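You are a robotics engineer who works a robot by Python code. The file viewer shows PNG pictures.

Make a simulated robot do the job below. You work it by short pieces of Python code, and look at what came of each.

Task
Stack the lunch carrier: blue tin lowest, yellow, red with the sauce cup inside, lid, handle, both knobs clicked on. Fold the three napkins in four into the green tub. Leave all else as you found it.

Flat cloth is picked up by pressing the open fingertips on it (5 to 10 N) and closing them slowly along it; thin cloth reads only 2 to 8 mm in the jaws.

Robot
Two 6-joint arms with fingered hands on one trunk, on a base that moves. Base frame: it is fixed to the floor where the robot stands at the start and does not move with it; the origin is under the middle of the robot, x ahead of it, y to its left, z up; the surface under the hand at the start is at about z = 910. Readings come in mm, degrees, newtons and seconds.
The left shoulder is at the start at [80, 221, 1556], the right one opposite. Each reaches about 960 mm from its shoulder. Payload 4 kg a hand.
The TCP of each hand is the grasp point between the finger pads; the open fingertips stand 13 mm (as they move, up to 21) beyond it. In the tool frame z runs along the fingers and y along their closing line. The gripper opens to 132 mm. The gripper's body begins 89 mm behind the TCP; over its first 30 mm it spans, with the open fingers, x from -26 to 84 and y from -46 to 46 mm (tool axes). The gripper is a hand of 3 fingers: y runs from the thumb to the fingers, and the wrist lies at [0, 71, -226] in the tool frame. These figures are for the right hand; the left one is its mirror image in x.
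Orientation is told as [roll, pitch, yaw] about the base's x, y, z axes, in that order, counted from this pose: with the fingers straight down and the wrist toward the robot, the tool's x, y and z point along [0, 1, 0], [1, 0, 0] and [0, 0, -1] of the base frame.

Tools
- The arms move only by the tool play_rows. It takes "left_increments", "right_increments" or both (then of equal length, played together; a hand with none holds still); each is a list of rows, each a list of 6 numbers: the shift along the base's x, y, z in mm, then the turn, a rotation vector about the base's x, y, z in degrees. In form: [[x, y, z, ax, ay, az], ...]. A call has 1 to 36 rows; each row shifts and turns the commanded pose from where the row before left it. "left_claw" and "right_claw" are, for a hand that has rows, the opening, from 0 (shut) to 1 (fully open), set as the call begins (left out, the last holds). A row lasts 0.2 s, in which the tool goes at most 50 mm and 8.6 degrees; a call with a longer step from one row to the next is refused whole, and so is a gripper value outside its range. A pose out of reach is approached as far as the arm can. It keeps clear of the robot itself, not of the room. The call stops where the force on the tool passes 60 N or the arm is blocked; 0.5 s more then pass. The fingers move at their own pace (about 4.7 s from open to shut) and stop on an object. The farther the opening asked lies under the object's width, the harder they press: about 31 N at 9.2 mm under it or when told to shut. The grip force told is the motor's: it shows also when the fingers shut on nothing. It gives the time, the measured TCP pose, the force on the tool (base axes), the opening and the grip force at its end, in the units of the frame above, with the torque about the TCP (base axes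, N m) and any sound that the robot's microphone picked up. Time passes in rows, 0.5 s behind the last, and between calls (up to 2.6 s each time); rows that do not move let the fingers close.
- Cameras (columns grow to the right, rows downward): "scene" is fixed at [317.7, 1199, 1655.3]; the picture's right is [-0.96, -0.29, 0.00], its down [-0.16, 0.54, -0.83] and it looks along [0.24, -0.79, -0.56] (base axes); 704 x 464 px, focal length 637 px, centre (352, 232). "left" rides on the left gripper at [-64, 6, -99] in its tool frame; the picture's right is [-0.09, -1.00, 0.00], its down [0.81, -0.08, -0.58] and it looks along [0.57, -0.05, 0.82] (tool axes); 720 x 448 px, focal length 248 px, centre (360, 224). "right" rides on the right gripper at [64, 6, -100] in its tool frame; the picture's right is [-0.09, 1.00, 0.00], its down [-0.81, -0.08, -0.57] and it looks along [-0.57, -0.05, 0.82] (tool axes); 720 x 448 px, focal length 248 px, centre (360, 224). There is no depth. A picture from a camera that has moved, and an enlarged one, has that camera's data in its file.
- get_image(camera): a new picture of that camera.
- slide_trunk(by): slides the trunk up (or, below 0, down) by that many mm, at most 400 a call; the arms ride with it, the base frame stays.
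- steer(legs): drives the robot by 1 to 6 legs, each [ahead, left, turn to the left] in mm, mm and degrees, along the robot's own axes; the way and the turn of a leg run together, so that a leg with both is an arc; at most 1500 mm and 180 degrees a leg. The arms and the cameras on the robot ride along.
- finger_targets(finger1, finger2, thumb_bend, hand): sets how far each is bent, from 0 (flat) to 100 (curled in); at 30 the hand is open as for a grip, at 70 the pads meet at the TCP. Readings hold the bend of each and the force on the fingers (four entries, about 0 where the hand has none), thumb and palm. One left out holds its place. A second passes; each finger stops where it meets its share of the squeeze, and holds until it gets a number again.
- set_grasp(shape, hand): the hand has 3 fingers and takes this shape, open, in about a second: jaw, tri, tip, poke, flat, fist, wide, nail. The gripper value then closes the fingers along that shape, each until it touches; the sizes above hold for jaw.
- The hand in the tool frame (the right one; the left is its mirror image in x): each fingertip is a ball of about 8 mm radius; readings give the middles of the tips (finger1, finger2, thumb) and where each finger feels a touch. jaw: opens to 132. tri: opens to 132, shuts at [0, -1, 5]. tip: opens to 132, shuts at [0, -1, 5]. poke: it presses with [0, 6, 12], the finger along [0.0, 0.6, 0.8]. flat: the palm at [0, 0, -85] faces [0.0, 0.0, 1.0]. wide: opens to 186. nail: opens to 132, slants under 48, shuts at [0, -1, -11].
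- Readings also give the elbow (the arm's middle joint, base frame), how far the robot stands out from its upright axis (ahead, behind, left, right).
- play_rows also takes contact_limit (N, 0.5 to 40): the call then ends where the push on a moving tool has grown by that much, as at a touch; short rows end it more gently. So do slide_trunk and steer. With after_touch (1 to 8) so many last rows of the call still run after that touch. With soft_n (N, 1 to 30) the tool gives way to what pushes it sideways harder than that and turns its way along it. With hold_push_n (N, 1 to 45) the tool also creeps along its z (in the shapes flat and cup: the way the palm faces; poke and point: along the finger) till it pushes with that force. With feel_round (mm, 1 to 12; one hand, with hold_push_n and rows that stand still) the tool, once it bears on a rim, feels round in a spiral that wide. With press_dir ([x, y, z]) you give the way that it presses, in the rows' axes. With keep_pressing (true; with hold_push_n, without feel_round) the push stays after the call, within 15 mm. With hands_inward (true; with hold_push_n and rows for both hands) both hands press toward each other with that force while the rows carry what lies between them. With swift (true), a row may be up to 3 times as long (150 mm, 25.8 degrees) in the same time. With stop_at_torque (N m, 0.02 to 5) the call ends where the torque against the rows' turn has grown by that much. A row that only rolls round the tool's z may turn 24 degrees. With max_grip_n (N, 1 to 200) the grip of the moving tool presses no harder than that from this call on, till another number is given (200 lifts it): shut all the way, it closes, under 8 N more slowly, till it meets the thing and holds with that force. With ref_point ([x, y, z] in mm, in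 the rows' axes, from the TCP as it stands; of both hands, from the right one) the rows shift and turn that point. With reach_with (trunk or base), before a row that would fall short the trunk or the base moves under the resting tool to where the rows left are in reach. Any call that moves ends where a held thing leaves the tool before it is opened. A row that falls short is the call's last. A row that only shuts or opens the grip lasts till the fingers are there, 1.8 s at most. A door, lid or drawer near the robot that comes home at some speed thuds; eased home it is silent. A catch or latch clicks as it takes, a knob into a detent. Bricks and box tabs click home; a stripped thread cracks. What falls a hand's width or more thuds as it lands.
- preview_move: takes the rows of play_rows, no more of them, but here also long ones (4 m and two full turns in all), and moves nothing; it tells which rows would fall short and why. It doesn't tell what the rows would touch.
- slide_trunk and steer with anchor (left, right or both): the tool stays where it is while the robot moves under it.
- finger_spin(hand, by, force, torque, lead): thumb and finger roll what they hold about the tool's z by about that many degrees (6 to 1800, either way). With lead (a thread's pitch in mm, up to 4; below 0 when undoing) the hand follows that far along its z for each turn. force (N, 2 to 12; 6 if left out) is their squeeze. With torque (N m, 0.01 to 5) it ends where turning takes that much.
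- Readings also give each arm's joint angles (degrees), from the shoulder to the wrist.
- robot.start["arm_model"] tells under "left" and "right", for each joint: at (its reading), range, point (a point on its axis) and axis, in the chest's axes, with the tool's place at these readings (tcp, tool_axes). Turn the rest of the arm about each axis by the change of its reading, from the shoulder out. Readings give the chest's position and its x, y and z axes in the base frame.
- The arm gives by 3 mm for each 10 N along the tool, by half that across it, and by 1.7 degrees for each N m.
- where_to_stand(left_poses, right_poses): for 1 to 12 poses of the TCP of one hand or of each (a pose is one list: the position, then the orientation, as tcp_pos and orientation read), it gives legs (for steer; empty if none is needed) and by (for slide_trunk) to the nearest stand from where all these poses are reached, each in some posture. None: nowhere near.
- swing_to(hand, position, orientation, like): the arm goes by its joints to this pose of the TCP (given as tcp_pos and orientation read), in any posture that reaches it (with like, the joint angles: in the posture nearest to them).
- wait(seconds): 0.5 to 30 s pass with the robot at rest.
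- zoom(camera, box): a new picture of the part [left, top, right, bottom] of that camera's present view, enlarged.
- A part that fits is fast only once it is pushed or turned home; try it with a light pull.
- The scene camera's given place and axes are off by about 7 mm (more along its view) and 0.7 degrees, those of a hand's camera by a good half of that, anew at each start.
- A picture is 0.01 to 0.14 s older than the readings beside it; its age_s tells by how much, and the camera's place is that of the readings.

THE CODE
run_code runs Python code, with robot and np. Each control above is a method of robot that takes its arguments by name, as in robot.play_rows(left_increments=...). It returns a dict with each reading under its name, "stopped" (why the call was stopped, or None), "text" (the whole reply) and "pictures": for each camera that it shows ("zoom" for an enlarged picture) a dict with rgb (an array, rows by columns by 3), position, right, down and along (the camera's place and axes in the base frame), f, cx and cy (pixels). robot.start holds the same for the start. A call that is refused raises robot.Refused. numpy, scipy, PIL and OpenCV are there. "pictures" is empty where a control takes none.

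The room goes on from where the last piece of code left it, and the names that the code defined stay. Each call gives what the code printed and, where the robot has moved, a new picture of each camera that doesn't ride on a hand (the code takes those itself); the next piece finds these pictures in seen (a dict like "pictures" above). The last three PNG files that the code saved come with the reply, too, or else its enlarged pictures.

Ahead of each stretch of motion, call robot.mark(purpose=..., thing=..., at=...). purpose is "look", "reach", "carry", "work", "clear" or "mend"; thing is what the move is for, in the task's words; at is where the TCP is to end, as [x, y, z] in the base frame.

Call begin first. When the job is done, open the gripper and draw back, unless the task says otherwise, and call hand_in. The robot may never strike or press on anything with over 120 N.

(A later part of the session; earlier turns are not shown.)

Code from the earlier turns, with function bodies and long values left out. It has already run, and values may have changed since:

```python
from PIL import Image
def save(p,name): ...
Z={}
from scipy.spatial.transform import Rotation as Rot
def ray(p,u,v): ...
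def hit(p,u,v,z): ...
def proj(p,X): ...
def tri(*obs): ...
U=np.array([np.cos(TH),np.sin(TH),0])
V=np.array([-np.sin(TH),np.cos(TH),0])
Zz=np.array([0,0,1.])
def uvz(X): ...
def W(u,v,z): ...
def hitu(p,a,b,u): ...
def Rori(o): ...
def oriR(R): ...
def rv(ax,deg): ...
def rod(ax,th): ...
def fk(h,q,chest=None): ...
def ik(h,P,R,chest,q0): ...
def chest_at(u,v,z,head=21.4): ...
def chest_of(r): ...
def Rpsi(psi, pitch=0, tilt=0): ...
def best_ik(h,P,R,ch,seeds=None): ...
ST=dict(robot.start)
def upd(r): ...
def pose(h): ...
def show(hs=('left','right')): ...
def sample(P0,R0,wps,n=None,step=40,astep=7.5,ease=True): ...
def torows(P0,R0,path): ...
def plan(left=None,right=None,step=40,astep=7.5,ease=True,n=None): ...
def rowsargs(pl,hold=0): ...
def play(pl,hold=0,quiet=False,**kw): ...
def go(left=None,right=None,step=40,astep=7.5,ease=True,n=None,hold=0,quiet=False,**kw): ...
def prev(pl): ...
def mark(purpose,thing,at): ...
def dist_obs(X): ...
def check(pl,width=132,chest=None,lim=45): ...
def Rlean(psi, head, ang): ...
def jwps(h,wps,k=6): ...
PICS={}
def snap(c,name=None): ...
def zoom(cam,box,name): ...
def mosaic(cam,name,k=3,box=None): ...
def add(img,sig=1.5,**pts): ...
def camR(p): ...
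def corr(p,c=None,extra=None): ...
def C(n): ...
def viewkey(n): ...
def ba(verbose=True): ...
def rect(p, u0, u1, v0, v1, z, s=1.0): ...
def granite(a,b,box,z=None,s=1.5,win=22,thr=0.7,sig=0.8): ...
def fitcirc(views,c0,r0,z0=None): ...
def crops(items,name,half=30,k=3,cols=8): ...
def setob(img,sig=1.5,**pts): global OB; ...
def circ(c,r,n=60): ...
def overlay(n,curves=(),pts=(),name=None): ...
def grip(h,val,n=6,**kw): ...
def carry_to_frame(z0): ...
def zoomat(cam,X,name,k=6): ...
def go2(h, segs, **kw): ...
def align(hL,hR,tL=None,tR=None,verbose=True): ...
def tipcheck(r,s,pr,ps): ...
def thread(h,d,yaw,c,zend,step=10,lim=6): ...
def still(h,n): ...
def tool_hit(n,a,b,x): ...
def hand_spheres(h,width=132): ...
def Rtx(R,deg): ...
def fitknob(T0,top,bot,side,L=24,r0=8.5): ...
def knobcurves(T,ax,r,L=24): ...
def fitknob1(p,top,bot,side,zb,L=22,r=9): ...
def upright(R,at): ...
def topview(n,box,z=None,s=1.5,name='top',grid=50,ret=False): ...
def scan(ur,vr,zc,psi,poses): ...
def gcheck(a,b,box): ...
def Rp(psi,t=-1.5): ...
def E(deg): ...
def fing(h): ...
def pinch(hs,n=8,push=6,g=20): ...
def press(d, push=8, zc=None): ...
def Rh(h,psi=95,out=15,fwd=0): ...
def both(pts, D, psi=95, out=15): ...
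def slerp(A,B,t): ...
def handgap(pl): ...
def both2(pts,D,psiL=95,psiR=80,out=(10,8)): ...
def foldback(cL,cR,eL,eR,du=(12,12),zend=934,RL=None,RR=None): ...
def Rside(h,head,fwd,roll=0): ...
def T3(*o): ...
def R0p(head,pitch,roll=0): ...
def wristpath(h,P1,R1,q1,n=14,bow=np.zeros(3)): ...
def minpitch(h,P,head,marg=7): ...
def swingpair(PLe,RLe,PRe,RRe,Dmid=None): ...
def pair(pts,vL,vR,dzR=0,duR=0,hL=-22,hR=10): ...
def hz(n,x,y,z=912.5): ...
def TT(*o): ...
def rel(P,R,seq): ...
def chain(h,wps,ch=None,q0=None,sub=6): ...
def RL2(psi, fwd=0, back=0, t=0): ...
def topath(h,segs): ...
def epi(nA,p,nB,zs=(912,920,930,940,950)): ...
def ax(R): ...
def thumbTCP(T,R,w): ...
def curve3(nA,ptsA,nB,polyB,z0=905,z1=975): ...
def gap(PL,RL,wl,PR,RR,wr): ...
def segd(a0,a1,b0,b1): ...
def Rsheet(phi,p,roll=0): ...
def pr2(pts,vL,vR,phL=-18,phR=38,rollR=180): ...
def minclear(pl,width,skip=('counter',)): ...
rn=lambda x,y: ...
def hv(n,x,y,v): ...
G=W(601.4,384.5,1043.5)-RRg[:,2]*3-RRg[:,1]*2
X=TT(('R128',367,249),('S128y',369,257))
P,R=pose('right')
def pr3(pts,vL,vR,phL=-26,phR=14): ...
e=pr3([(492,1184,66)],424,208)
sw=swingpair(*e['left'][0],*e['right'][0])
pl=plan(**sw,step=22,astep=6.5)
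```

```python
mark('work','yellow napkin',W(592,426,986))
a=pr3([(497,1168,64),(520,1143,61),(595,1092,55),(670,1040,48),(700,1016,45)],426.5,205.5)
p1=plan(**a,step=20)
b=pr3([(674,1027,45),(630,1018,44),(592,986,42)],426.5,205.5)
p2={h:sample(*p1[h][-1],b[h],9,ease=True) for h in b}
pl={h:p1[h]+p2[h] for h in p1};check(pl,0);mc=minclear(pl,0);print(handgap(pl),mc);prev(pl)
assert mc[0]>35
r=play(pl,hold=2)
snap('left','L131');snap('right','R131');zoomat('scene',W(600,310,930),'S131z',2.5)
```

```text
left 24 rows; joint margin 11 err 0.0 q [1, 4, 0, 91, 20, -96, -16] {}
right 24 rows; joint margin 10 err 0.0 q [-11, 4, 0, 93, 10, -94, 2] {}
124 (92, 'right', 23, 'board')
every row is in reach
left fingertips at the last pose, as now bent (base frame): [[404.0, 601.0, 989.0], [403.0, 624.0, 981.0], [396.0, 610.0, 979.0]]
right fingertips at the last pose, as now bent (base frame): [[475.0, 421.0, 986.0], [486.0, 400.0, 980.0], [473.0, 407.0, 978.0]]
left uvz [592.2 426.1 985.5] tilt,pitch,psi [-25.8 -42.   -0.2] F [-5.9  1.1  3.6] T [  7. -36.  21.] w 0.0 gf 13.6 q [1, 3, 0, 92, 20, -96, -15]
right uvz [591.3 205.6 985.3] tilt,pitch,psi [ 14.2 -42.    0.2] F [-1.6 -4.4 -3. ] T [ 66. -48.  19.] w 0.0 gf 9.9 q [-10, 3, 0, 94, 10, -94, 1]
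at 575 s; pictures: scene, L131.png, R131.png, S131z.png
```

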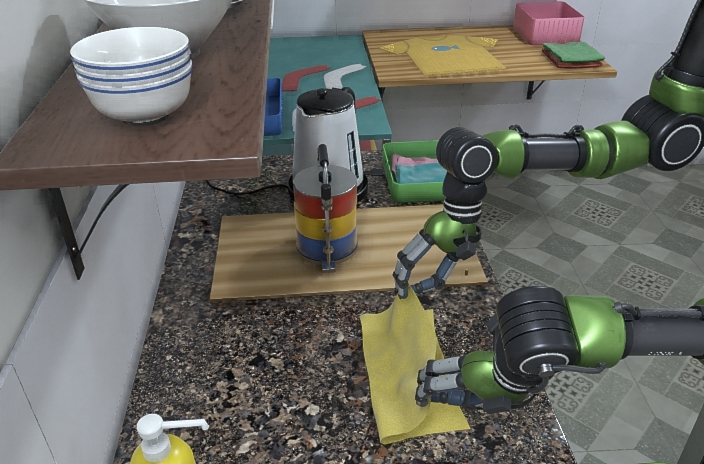

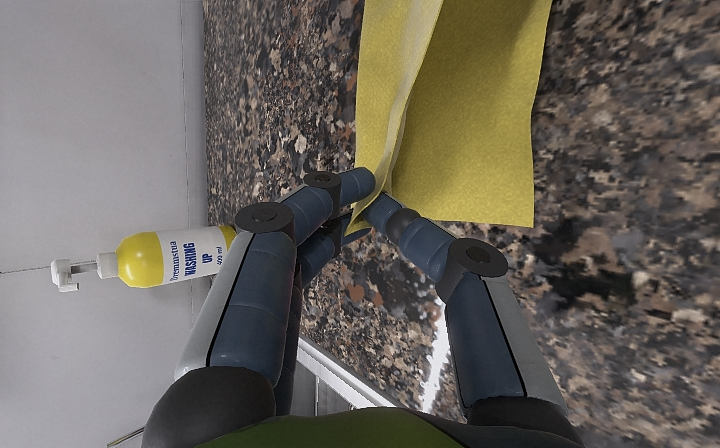

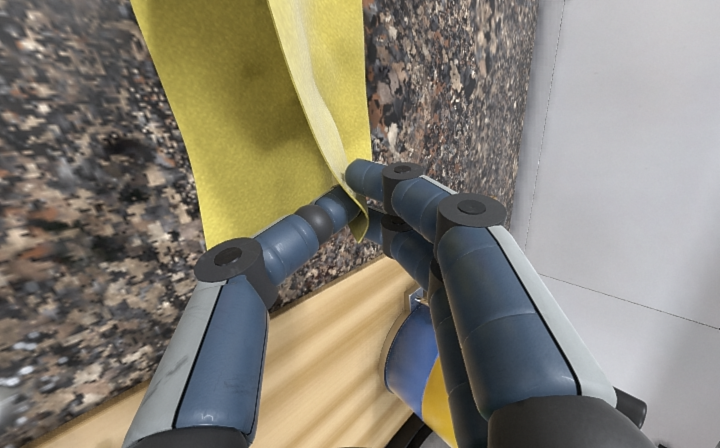

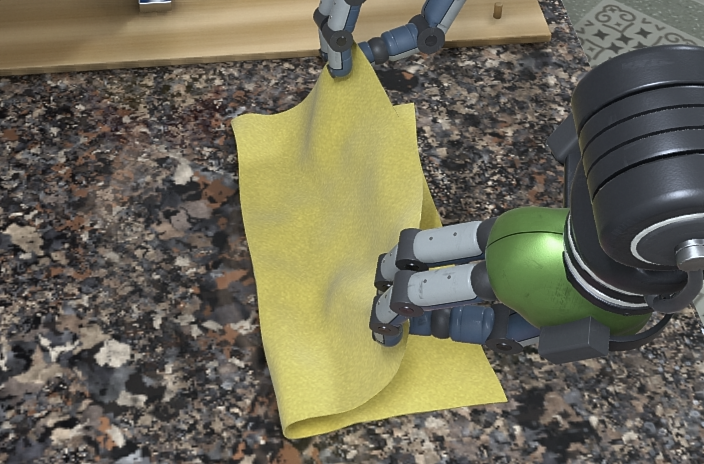

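```python
BL=TT(('L131',534,227),('S131z',508,402));print('BR',hz('S131z',414,103,913),epi('S131z',(414,103),'R131',(912,918)))
print('fold',hz('S131z',288,439,914),hz('S131z',232,120,920))
print('edge',[hz('L131',*p) for p in [(533,150),(533,100),(551,3)]],[hz('R131',*p) for p in [(133,2),(175,120),(200,200),(206,248)]])
zoomat('left',pose('left')[0],'L131z',3);zoomat('right',pose('right')[0],'R131z',3)
topview('S131z',(480,760,130,480),z=913,s=2,name='top')
```

```text
[529.3 430.4 912.9] [0.4 0.4]
BR [535.5 176.9 913. ] [(912, (208, 260)), (918, (210, 252))]
fold [655.7 444.5 914. ] [663.2 190.3 920. ]
edge [array([536. , 388.2, 912.5]), array([540.2, 361.4, 912.5]), array([539.8, 314.2, 912.5])] [array([540.6, 297.3, 912.5]), array([541.6, 251.3, 912.5]), array([540.9, 210.9, 912.5]), array([536.2, 183.5, 912.5])]
at 575 s; pictures: L131z.png, R131z.png, top.png
```

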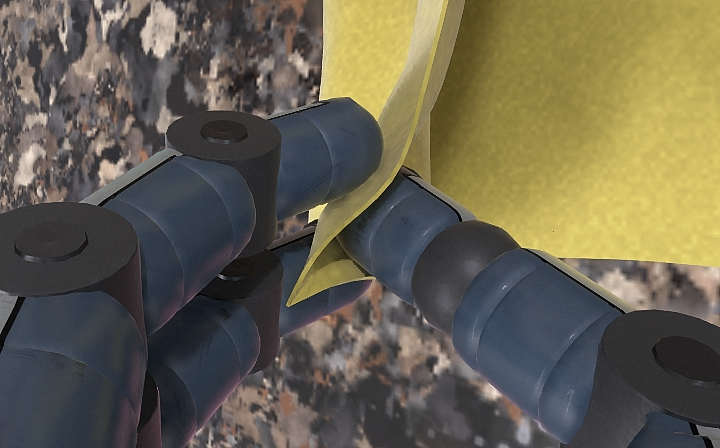

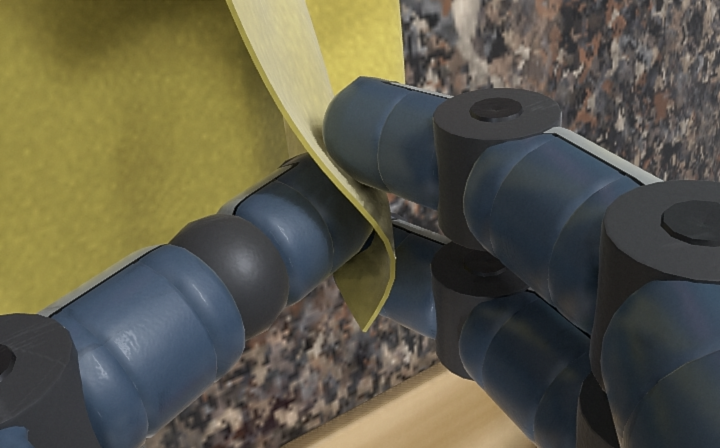

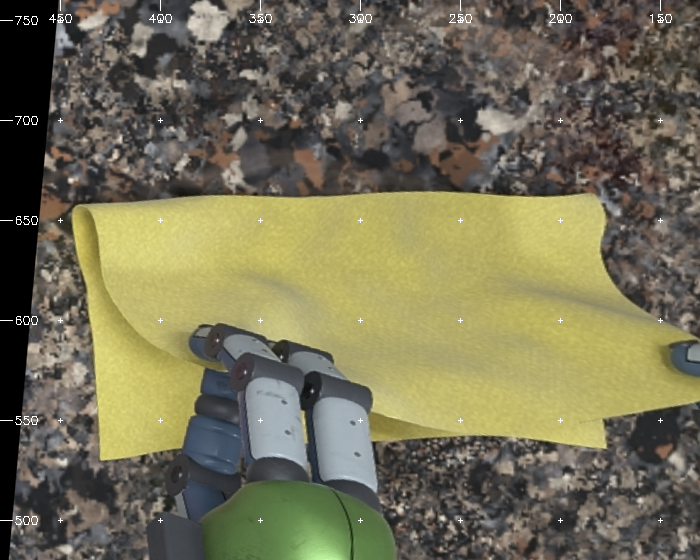

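```python
pl=plan(left=[(W(572,420,962),Rsheet(-24,41)),(W(557,416.5,936),Rsheet(-23,40))],right=[(W(575,199,962),Rsheet(15,41)),(W(562,195,936),Rsheet(16,40))],step=12)
check(pl,0);mc=minclear(pl,0);print(mc);assert mc[0]>20
mark('work','yellow napkin',W(557,416,936))
r=play(pl,hold=1)
snap('left','L132');snap('right','R132');zoomat('scene',W(600,310,930),'S132z',2.5)
```

```text
left 7 rows; joint margin 19 err 0.0 q [-2, -1, 0, 89, 18, -90, -12] {'counter': (7, 6, 10)}
right 7 rows; joint margin 21 err 0.0 q [-8, 0, 0, 89, 12, -89, -3] {'counter': (7, 6, 10)}
(54, 'right', 6, 'board')
left uvz [556.4 415.9 936.2] tilt,pitch,psi [-23.3 -39.9   0. ] F [-5.1  1.3  3.1] T [ -1. -35.  12.] w 0.0 gf 13.6 q [-2, -1, 0, 90, 18, -90, -12]
right uvz [562.3 194.4 936.4] tilt,pitch,psi [ 15.9 -40.    0.1] F [-1.6 -3.9 -2.8] T [ 60. -46.  11.] w 0.0 gf 9.9 q [-8, 0, 0, 90, 12, -90, -3]
at 577 s; pictures: scene, L132.png, R132.png, S132z.png
```

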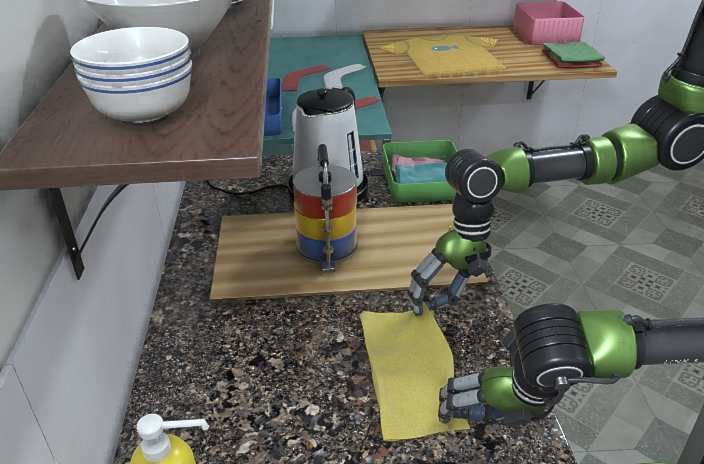

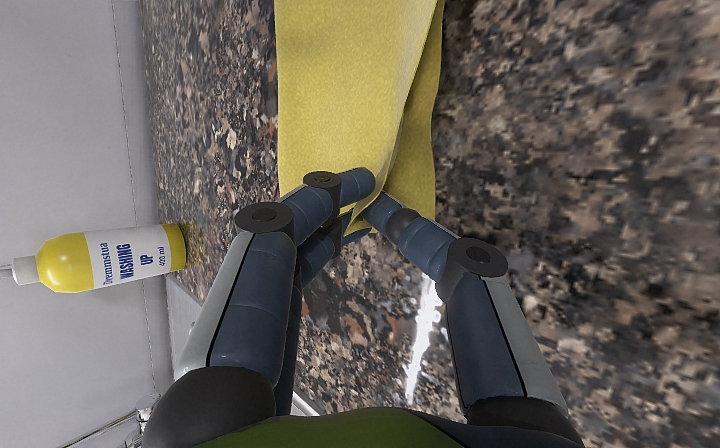

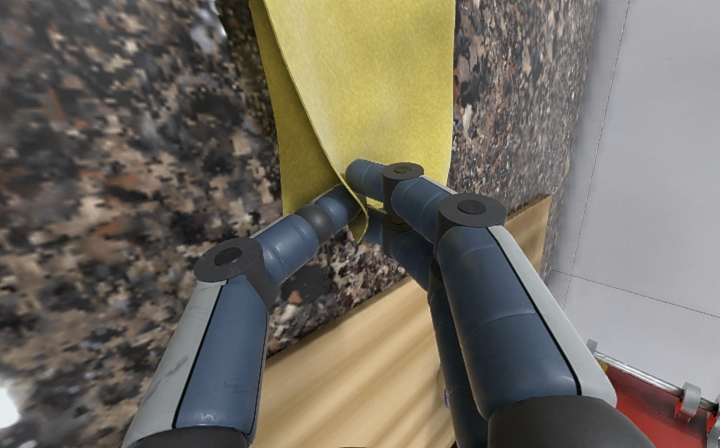

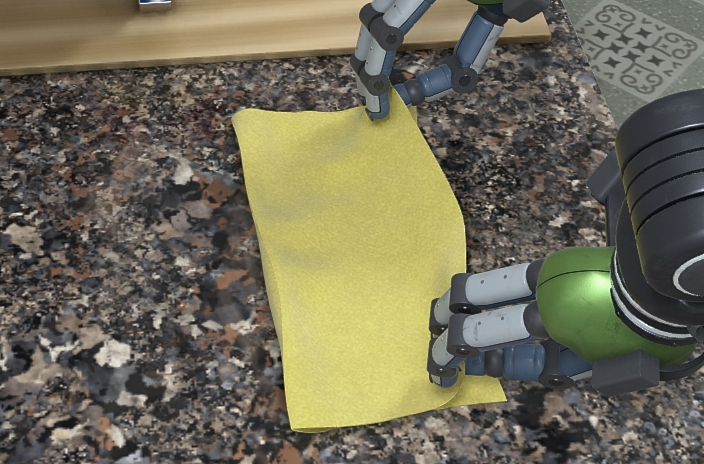

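```python
PL,RL=pose('left');PR,RR=pose('right')
s=[(0,1.5),(0,3),(1,4.5),(3,6),(8,7),(16,8),(26,9),(38,11),(50,17),(60,30),(66,48)]
dL=-U*np.cos(np.radians(18))+V*np.sin(np.radians(18));dR=-U*np.cos(np.radians(14))-V*np.sin(np.radians(14))
pl={'left':[(PL+dL*a+Zz*b,RL) for a,b in s],'right':[(PR+dR*a+Zz*b,RR) for a,b in s]}
check({h:pl[h][3:] for h in pl},22);mc=minclear(pl,22);print(mc);assert mc[0]>12
mark('clear','yellow napkin',pl['right'][-1][0])
r=play(pl,left_claw=0.17,right_claw=0.17)
snap('left','L133');snap('right','R133');zoomat('scene',W(590,310,925),'S133z',2.5)
```

```text
left 8 rows; joint margin 16 err 0.0 q [1, -11, 0, 107, 18, -99, -13] {'counter': (6, 0, 10)}
right 8 rows; joint margin 17 err 0.0 q [-7, -10, 0, 108, 12, -98, -2] {'counter': (7, 0, 10)}
(50, 'right', 7, 'board')
left uvz [493.8 436.5 984.1] tilt,pitch,psi [-23.3 -39.8   0. ] F [-5.2  1.   2.9] T [  2. -37.  13.] w 21.8 gf 0.2 q [1, -11, 0, 108, 18, -99, -13]
right uvz [498.2 178.2 984.1] tilt,pitch,psi [ 15.8 -39.9   0.1] F [-2.3 -4.6 -3.2] T [ 68. -57.  10.] w 22.5 gf 0.1 q [-7, -10, 0, 108, 12, -98, -2]
at 580 s; pictures: scene, L133.png, R133.png, S133z.png
```

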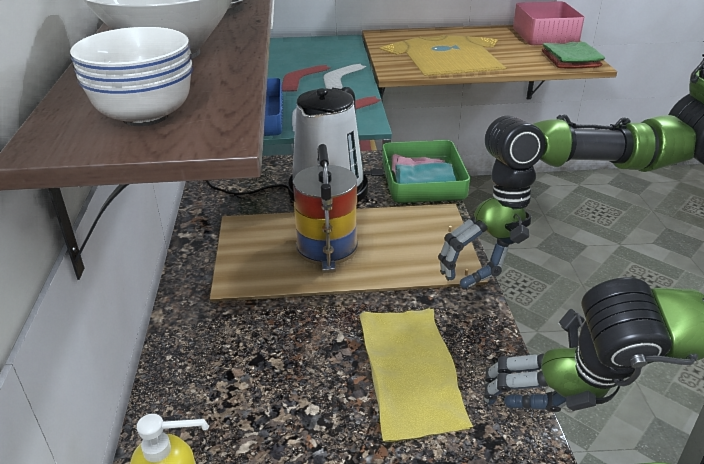

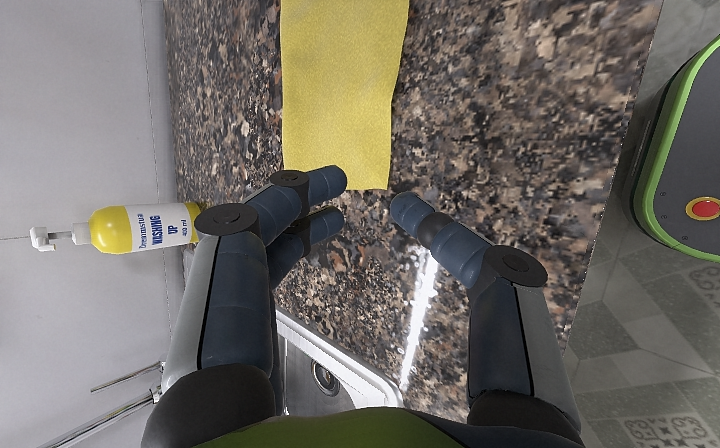

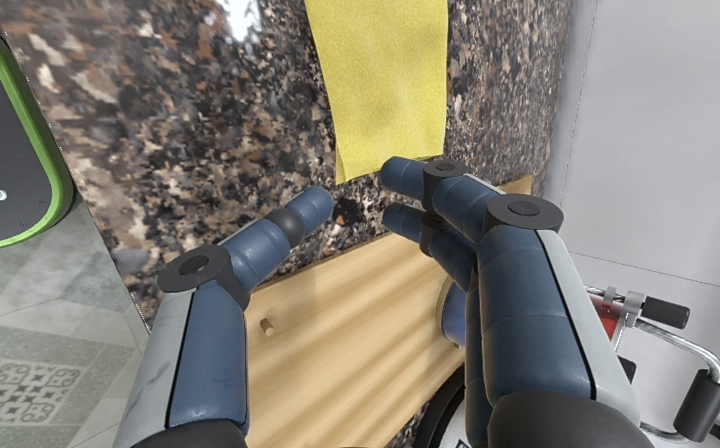

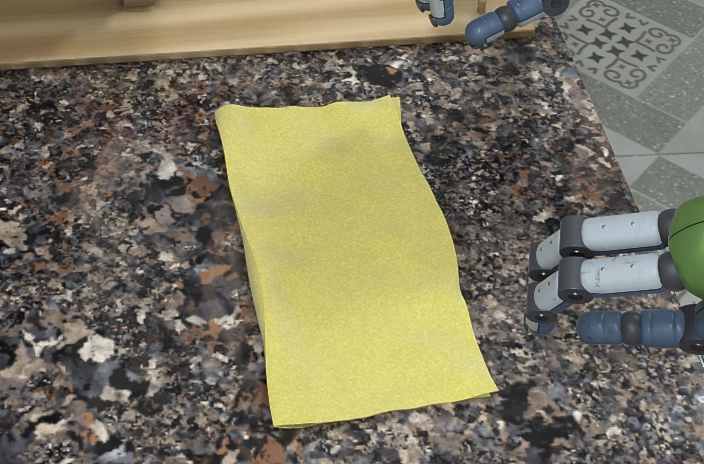

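```python
cs=[hz('S133z',499,391,916),hz('S133z',400,97,913),hz('S133z',216,108,921),hz('S133z',275,429,914)]
print(cs,np.mean(cs,0),hz('S133z',385,414,913),hz('S133z',310,106,915),hz('R133',378,171,914),hz('L133',355,190,914))
topview('S133z',(480,760,130,480),z=915,s=2,name='top')
I1=topview('R87',(490,690,170,470),z=915,s=2.2,ret=True);I2=topview('R110',(490,690,170,470),z=915,s=2.2,ret=True)
Image.fromarray(np.vstack([I1,I2])).save('a.png')
```

```text
[array([525.5, 428.9, 916. ]), array([533.8, 176.1, 913. ]), array([662.5, 184.4, 921. ]), array([653.5, 441.5, 914. ])] [593.8 307.7 916. ] [591.3 436.3 913. ] [597.5 181.7 915. ] [575.7 180.  914. ] [558.8 434.5 914. ]
at 580 s; pictures: top.png, a.png
```

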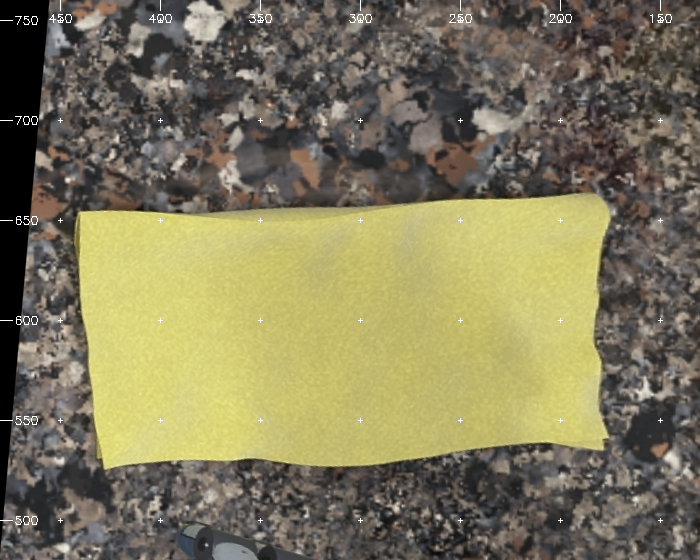

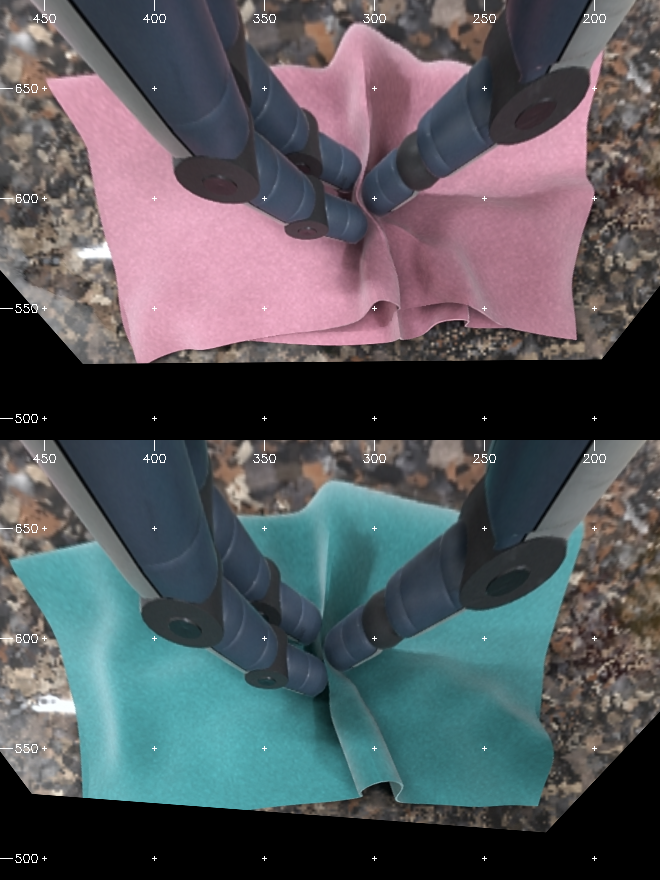

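```python
PHv,RHv=W(593,324,941),Rp(93,-2)
mark('reach','yellow napkin',PHv)
pl=plan(right=[(W(550,230,990),RL2(45,32)),(W(586,300,970),RL2(82,12,4)),(PHv,RHv)],left=[(W(485,510,1010),Rsheet(-15,46)),(W(480,570,1040),Rsheet(-8,52))],step=30)
check(pl,60);mc=minclear(pl,60);print(handgap(pl),mc);prev(pl)
assert handgap(pl)>40 and mc[0]>25
r=play(pl,right_claw=0.42,left_claw=0.42)
press({'right':(W(593,324,0),RHv)},push=8)
pinch(['right'],n=13,push=8,g=10)
snap('right','R134');zoomat('scene',W(590,315,925),'S134z',2.5)
topview('R134',(490,690,170,470),z=915,s=2.2,name='top')
```

```text
left 16 rows; joint margin 16 err 0.0 q [18, -19, 0, 121, 9, -93, -22] {'counter': (37, 0, 10)}
right 16 rows; joint margin 6 err 0.0 q [-32, 37, 0, 39, -33, -96, -59] {'counter': (15, 15, 10)}
148 (63, 'right', 0, 'board')
every row is in reach
left fingertips at the last pose, as now bent (base frame): [[257.0, 700.0, 1053.0], [251.0, 723.0, 1052.0], [231.0, 702.0, 1022.0]]
right fingertips at the last pose, as now bent (base frame): [[415.0, 531.0, 938.0], [437.0, 541.0, 938.0], [442.0, 500.0, 937.0]]
left uvz [ 480.3  570.2 1040.3] tilt,pitch,psi [ -7.6 -52.   -0.3] F [-4.8  1.   3.9] T [ -7.  -6. -12.] w 54.8 gf 0.1 q [18, -19, 0, 122, 9, -93, -22]
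right uvz [593.1 324.2 942.1] tilt,pitch,psi [-0.1 -2.  92.8] F [ 0.2 -0.3 -0.5] T [3. 5. 0.] w 54.5 gf 0.1 q [-33, 35, 0, 43, -33, -98, -60]
right uvz [593.3 324.4 925.7] tilt,pitch,psi [-0.2 -1.5 92.8] F [-1.8  0.5  8.9] T [-45.  -9.  -4.] w 55.5 gf 0.0 q [-33, 38, 0, 35, -33, -94, -57]
right uvz [593.9 325.3 926.2] tilt,pitch,psi [-0.2 -2.  92.8] F [-0.7  0.3  7. ] T [  5. -11.   1.] w 0.0 gf 9.9 q [-33, 38, 0, 36, -33, -94, -57]
right ff [0.1, 0.0, 0.0, 0.0, 0.1, 0.1] tips [[11.9, 2.6, 6.2], [-12.8, 4.1, 6.1], [0.2, -11.7, 4.2]] touch [[15.7, 31.3, 14.5], None, None]
at 593 s; pictures: scene, R134.png, S134z.png, top.png
```

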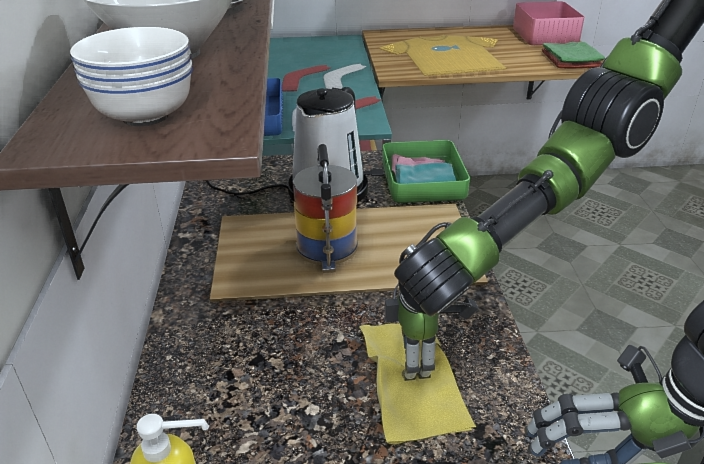

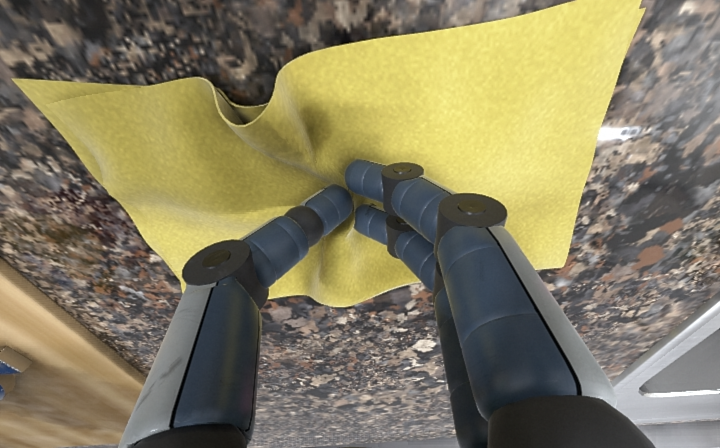

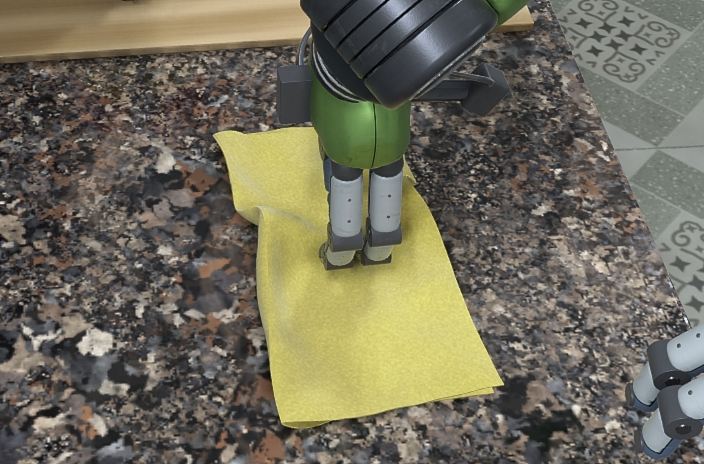

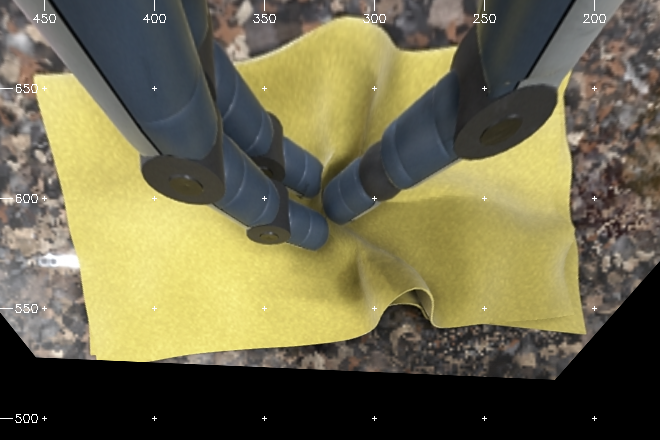

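```python
zoomat('right',pose('right')[0],'R134z',5);zoomat('left',pose('right')[0],'L134z',4)
```

```text
at 593 s; pictures: R134z.png, L134z.png
```

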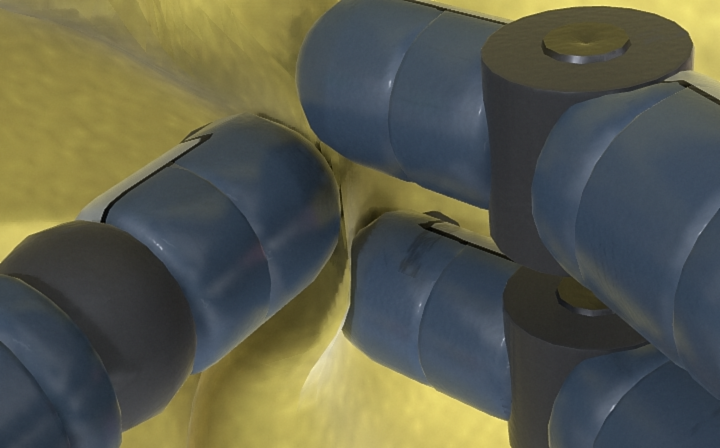

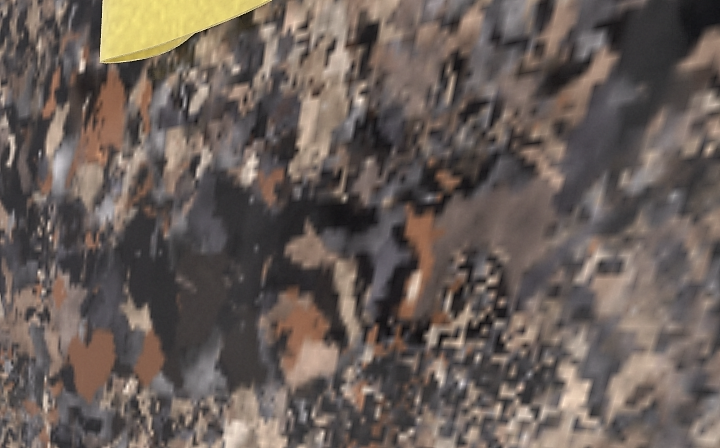

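```python
mark('carry','yellow napkin',W(594,308,1058))
pl=plan(right=[(W(594,325,975),RL2(93,0,4,-2)),(W(594,324,1020),RL2(92,2,9)),(W(594,306,1058),RL2(91,3,13))],step=13)
check(pl,0)
r=play({'right':pl['right'][:4]},hold=1);fing('right')
snap('right','R135');zoomat('scene',W(590,315,935),'S135z',3)
```

```text
right 12 rows; joint margin 3 err 0.0 q [-27, 26, 0, 78, -28, -112, -72] {'counter': (8, 0, 10)}
right uvz [593.4 323.8 967.1] tilt,pitch,psi [ 0.1 -5.6 93.3] F [-0.1  0.8 -0.4] T [-15.  -3.   0.] w 0.0 gf 10.4 q [-31, 32, 0, 54, -31, -101, -65]
right ff [0.0, 0.1, 0.0, 0.0, 0.0, 0.0] tips [[11.9, 2.6, 6.2], [-12.6, 2.5, 5.4], [0.2, -11.7, 4.2]] touch [[15.7, 31.3, 14.5], None, None]
at 594 s; pictures: scene, R135.png, S135z.png
```

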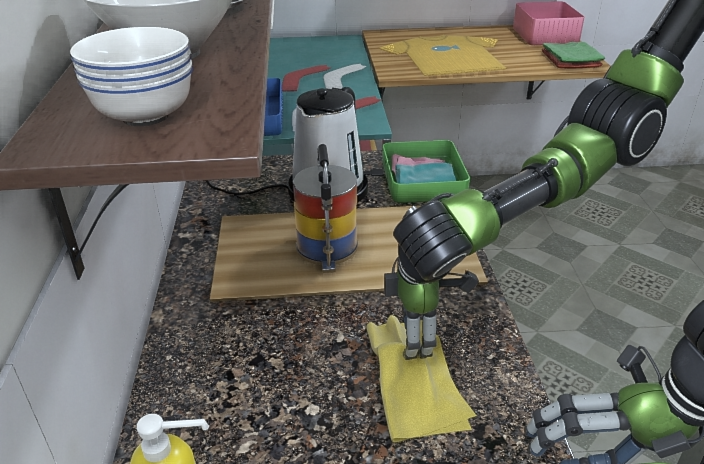

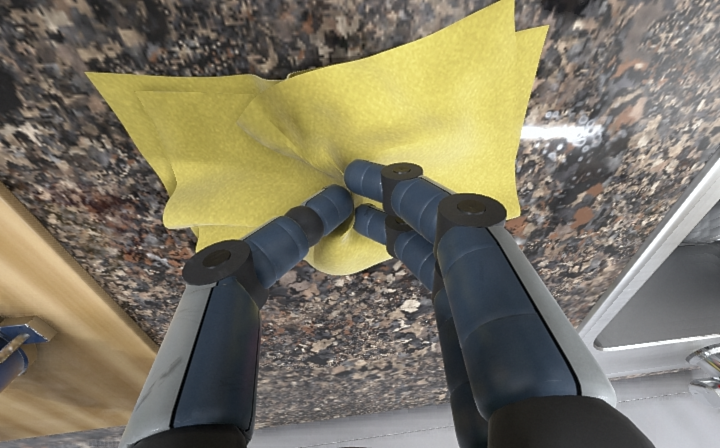

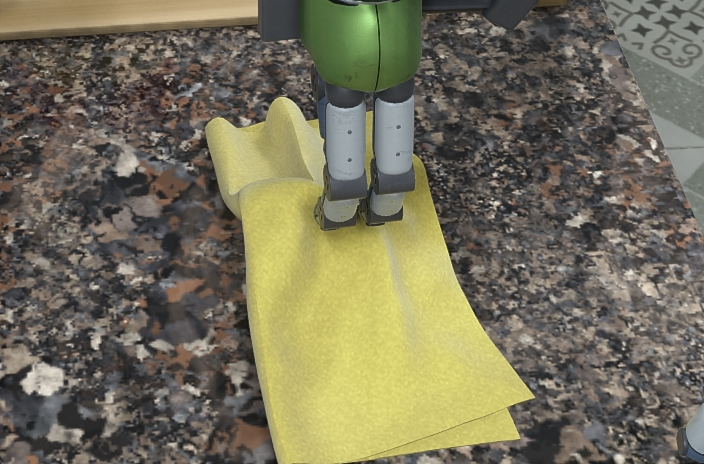

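```python
mark('mend','yellow napkin',W(594,325,936))
r=go(right=[(W(593.5,325,933),Rp(93,-2))],step=9)
seq=[(324.5,933),(324,933.5),(323.5,934.5),(323,936),(323,937),(323,938),(323,938),(323,938)]
r=play({'right':[(W(593.5,v,z),Rp(93,-2)) for v,z in seq]},right_claw=0.34)
snap('right','R136');zoomat('scene',W(590,315,925),'S136z',2.5)
topview('R136',(490,690,170,470),z=915,s=2.2,name='top')
```

```text
right uvz [592.9 325.1 932.6] tilt,pitch,psi [ 0.1 -2.  92.8] F [-0.2  0.3  0.7] T [-1. -3.  2.] w 0.0 gf 9.9 q [-33, 37, 0, 39, -33, -96, -58]
right uvz [593.4 323.3 937.8] tilt,pitch,psi [ 0.2 -2.  93.3] F [0.2 0.2 0.2] T [-3.  3. -3.] w 45.0 gf 0.0 q [-32, 36, 0, 41, -33, -96, -60]
at 597 s; pictures: scene, R136.png, S136z.png, top.png
```

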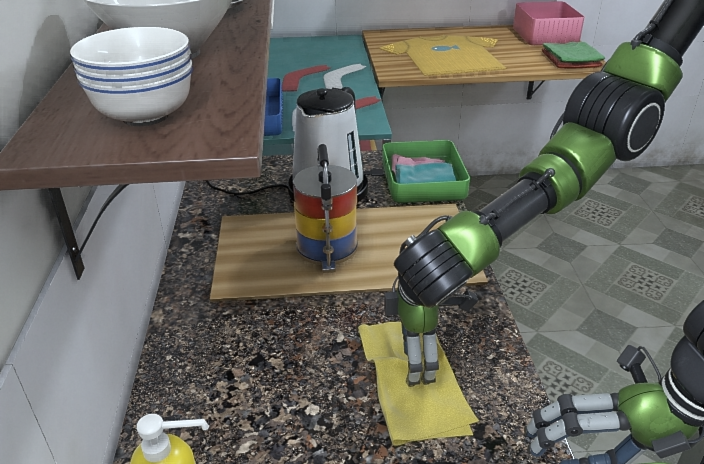

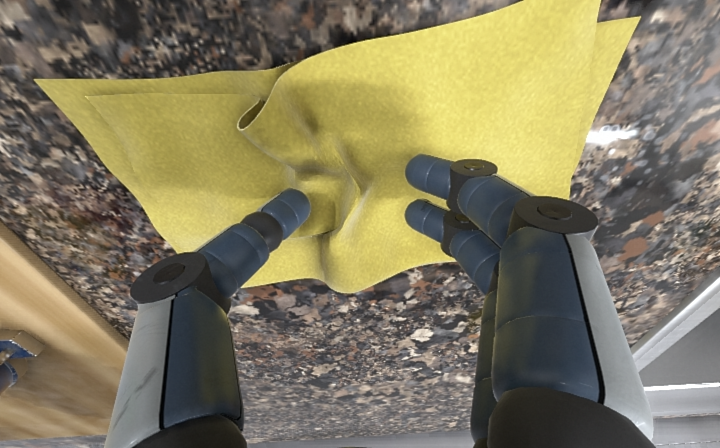

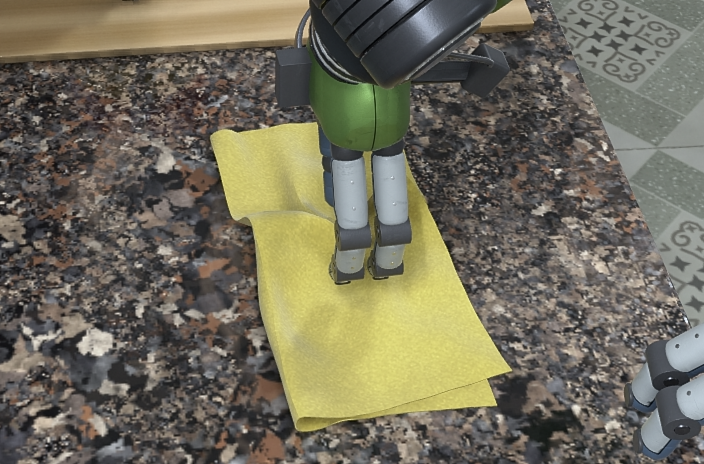

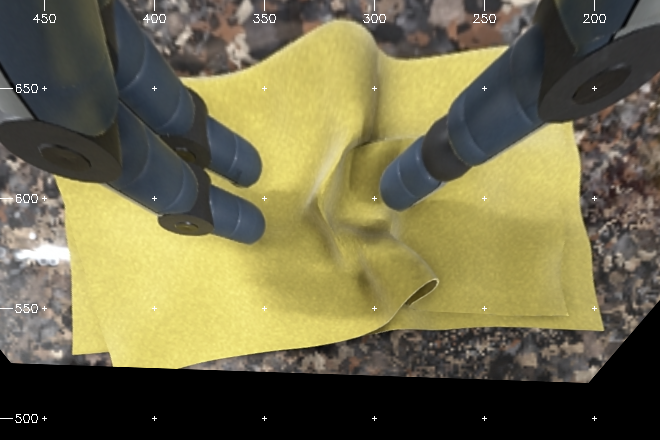

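```python
mark('mend','yellow napkin',W(578,306,926))
Rs=Rp(92,-1.5)
r=play({'right':sample(*pose('right'),[(W(582,309,941),Rs),(W(578,306,934),Rs)],6,ease=True)},right_claw=0.55)
go(right=[(W(578,306,920),Rs)],step=3,ease=False,contact_limit=3,quiet=True)
upd(robot.play_rows(right_increments=[[0]*6]*3,hold_push_n=3));show(['right'])
upd(robot.play_rows(right_increments=[[0]*6]*9,hold_push_n=3,right_claw=0.87));show(['right']);fing('right')
snap('right','R137');zoomat('scene',W(590,315,925),'S137z',2.5)
topview('R137',(490,690,150,470),z=915,s=2.2,name='top')
```

```text
right uvz [578.4 305.7 934.6] tilt,pitch,psi [-0.1 -1.4 92.2] F [0.7 0.2 0.5] T [-2. 12.  0.] w 72.0 gf 0.0 q [-32, 31, 0, 49, -34, -99, -61]
right uvz [578.4 306.3 926.1] tilt,pitch,psi [-0.1 -1.2 91.7] F [-1.3 -0.1  5.1] T [-19. -11.  -2.] w 73.8 gf 0.1 q [-32, 32, 0, 46, -33, -98, -59]
right uvz [578.2 305.8 924.8] tilt,pitch,psi [ 0.  -1.4 91.7] F [-1.  -0.6  1.3] T [  1. -21.   2.] w 107.5 gf 0.9 q [-32, 32, 0, 46, -33, -98, -59]
right ff [0.2, 0.0, 0.1, 0.0, 0.1, 0.0] tips [[12.1, 58.5, 5.8], [-11.9, 60.0, 5.5], [0.3, -64.8, 4.5]] touch [[15.7, 31.3, 14.5], None, None]
at 605 s; pictures: scene, R137.png, S137z.png, top.png
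```

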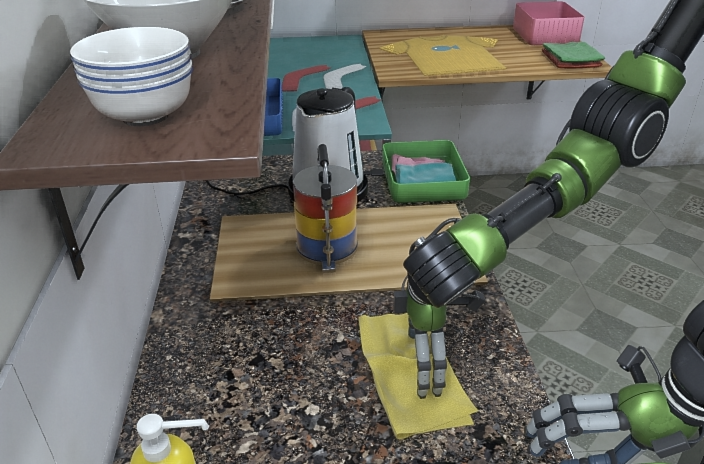

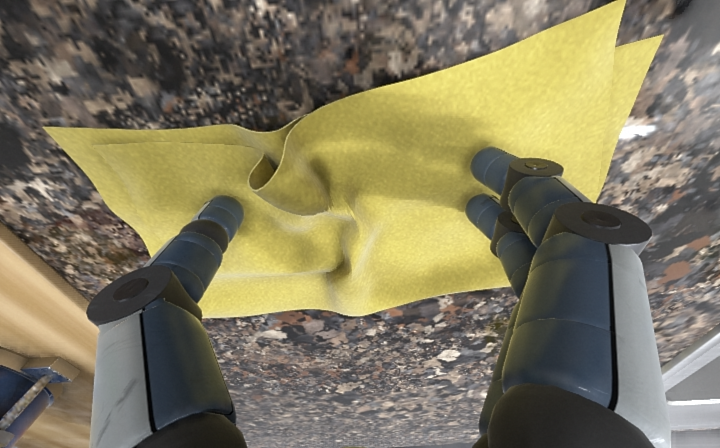

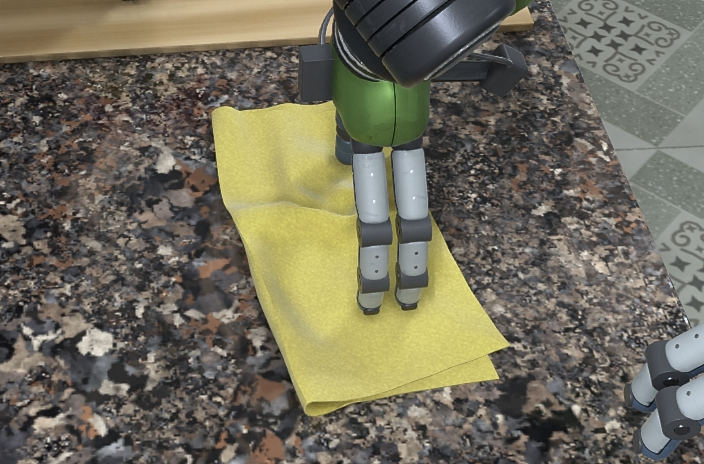

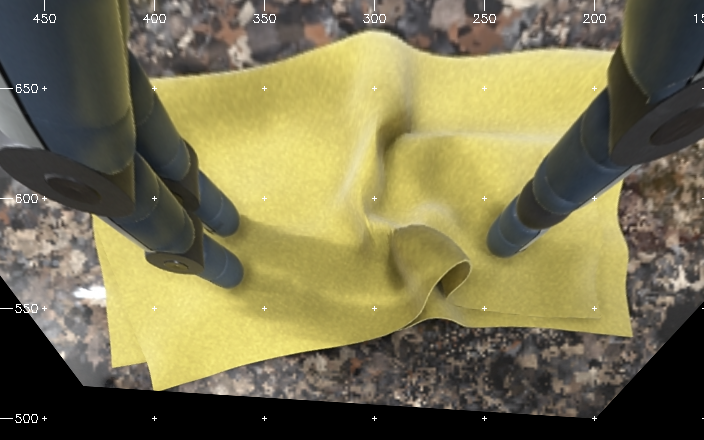

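```python
def share():
    F=uvz(np.array(ST['right_mean force'])) if 'right_mean force' in ST else None
    print('meanF',F,'F',uvz(np.array(ST['right_wrist_force'])),'T',uvz(np.array(ST['right_ft_torque'])*100))
P,R=pose('right')
d=Rot.from_matrix(Rp(91.7,-0.3)@R.T).as_rotvec(degrees=True)
upd(robot.play_rows(right_increments=[[0,0,0,*d]]+[[0]*6]*4,hold_push_n=5));show(['right']);share();fing('right')
```

```text
right uvz [578.4 305.9 924.3] tilt,pitch,psi [ 0.  -0.5 91.8] F [-2.2 -1.7  5.8] T [ 17. -17.   1.] w 108.5 gf 0.8 q [-32, 33, 0, 44, -34, -98, -58]
meanF [-1.5 -1.   3.7] F [-2.2 -1.7  5.8] T [ 16.8 -17.3   1. ]
right ff [0.1, 0.0, 0.1, 0.0, 0.0, 0.0] tips [[12.1, 58.5, 5.8], [-11.9, 60.0, 5.5], [0.3, -64.8, 4.5]] touch [[15.7, 31.3, 14.5], None, None]
at 606 s; pictures: scene
```

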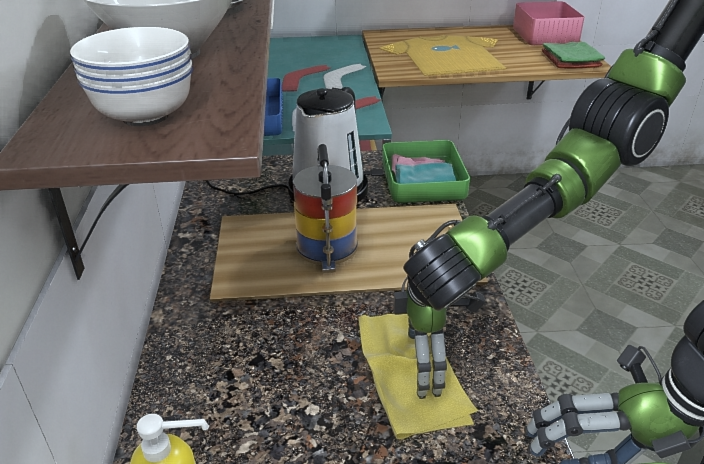

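```python
upd(robot.play_rows(right_increments=[[0]*6]*6,hold_push_n=5,right_claw=1.0));show(['right']);share();fing('right')
snap('right','R138');zoomat('scene',W(590,305,925),'S138z',2.5)
topview('R138',(490,690,150,470),z=915,s=2.2,name='top')
```

```text
right uvz [578.8 306.1 923.4] tilt,pitch,psi [ 0.  -0.3 91.8] F [-1.1 -0.8  4.9] T [ -6. -19.   0.] w 130.2 gf 0.0 q [-32, 33, 0, 44, -34, -97, -58]
meanF [-0.7 -0.6  4.7] F [-1.1 -0.8  4.9] T [ -6.4 -19.    0. ]
right ff [0.0, 0.1, 0.1, 0.0, 0.1, 0.1] tips [[12.1, 72.9, 5.5], [-11.4, 74.3, 4.7], [-0.6, -75.0, 4.0]] touch [[15.7, 31.3, 14.5], None, None]
at 608 s; pictures: scene, R138.png, S138z.png, top.png
```

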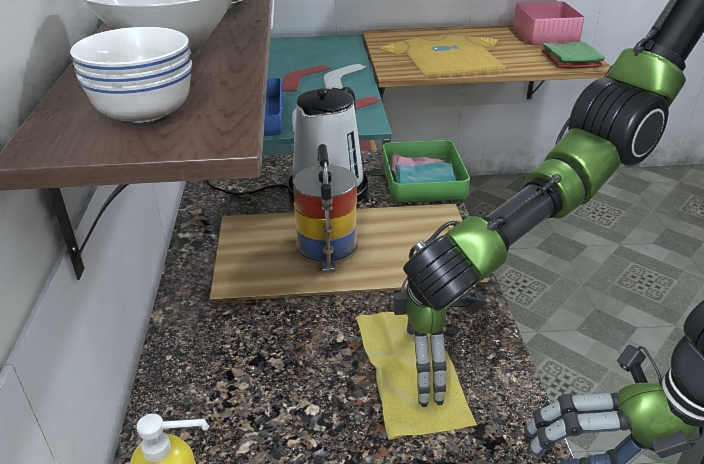

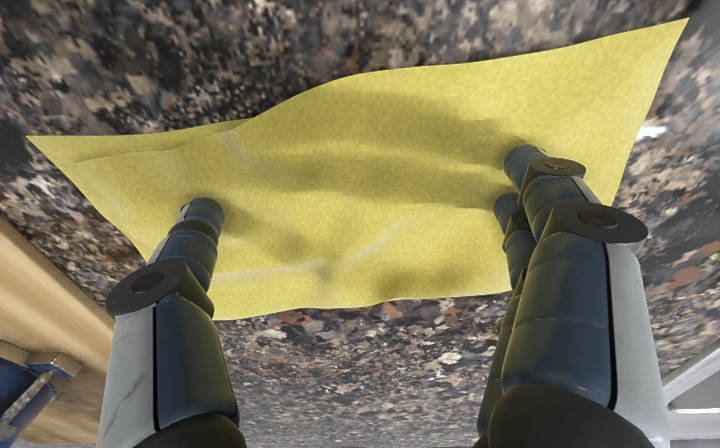

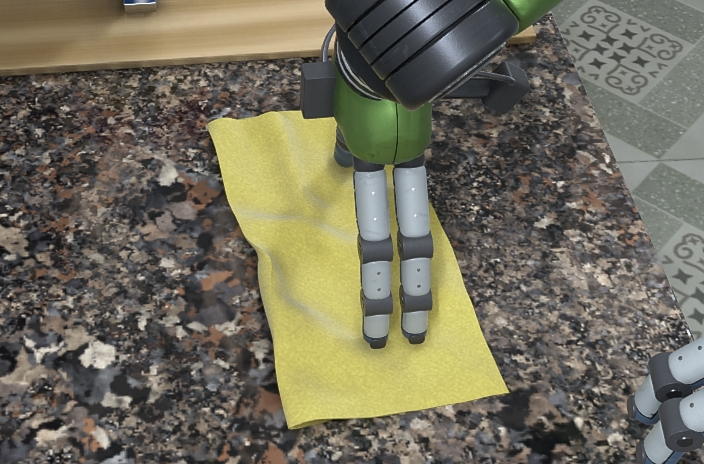

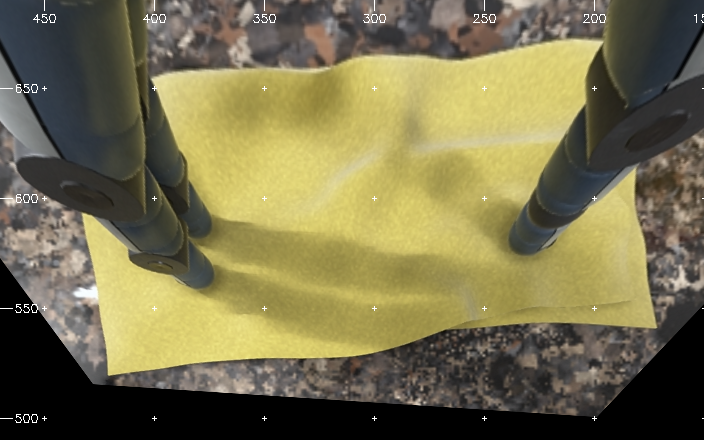

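```python
print(hz('S138z',508,393,915),hz('S138z',289,429,914),hz('S138z',208,125,918),hz('S138z',400,411,913),hz('S138z',290,111,918),hz('R138',26,136,913),hz('R138',75,163,916),hz('R138',130,237,914))
Rq=Rp(95,-0.8);mark('reach','yellow napkin',W(596,309,926))
P,R=pose('right')
path=[(P+Zz*5,R),(P+Zz*11,R),(P+Zz*15,R)]+sample(P+Zz*15,R,[(W(596,309,938),Rq)],12,ease=True)
r=play({'right':path[:3]},quiet=True)
r=play({'right':path[3:]},right_claw=0.39,hold=2)
go(right=[(W(596,309,920),Rq)],step=3.5,ease=False,contact_limit=4,quiet=True)
upd(robot.play_rows(right_increments=[[0]*6]*5,hold_push_n=8));show(['right']);share();fing('right')
```

```text
[520.3 425.6 915. ] [645.9 437.9 914. ] [669.3 191.4 918. ] [582.6 430.7 913. ] [612.3 182.5 918. ] [541.2 169.  913. ] [553.  184.5 916. ] [595.5 181.4 914. ]
right uvz [595.2 309.  939.2] tilt,pitch,psi [ 0.1 -0.8 95. ] F [-1.1 -0.9 -0.1] T [ 14. -19.   1.] w 51.5 gf 0.1 q [-32, 34, 0, 44, -35, -97, -62]
right uvz [596.5 309.6 925. ] tilt,pitch,psi [-0.4 -0.8 94.9] F [-1.2  0.4  8.7] T [-38.   5.  -4.] w 51.5 gf 0.1 q [-32, 36, 0, 38, -35, -93, -60]
meanF [-1.   0.4  6. ] F [-1.2  0.4  8.7] T [-37.7   5.1  -4. ]
right ff [0.1, 0.1, 0.1, 0.1, 0.0, 0.1] tips [[12.0, 33.7, 5.3], [-11.7, 33.3, 4.7], [-0.4, -34.7, 3.1]] touch [[15.7, 31.3, 14.5], None, None]
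at 615 s; pictures: scene
```

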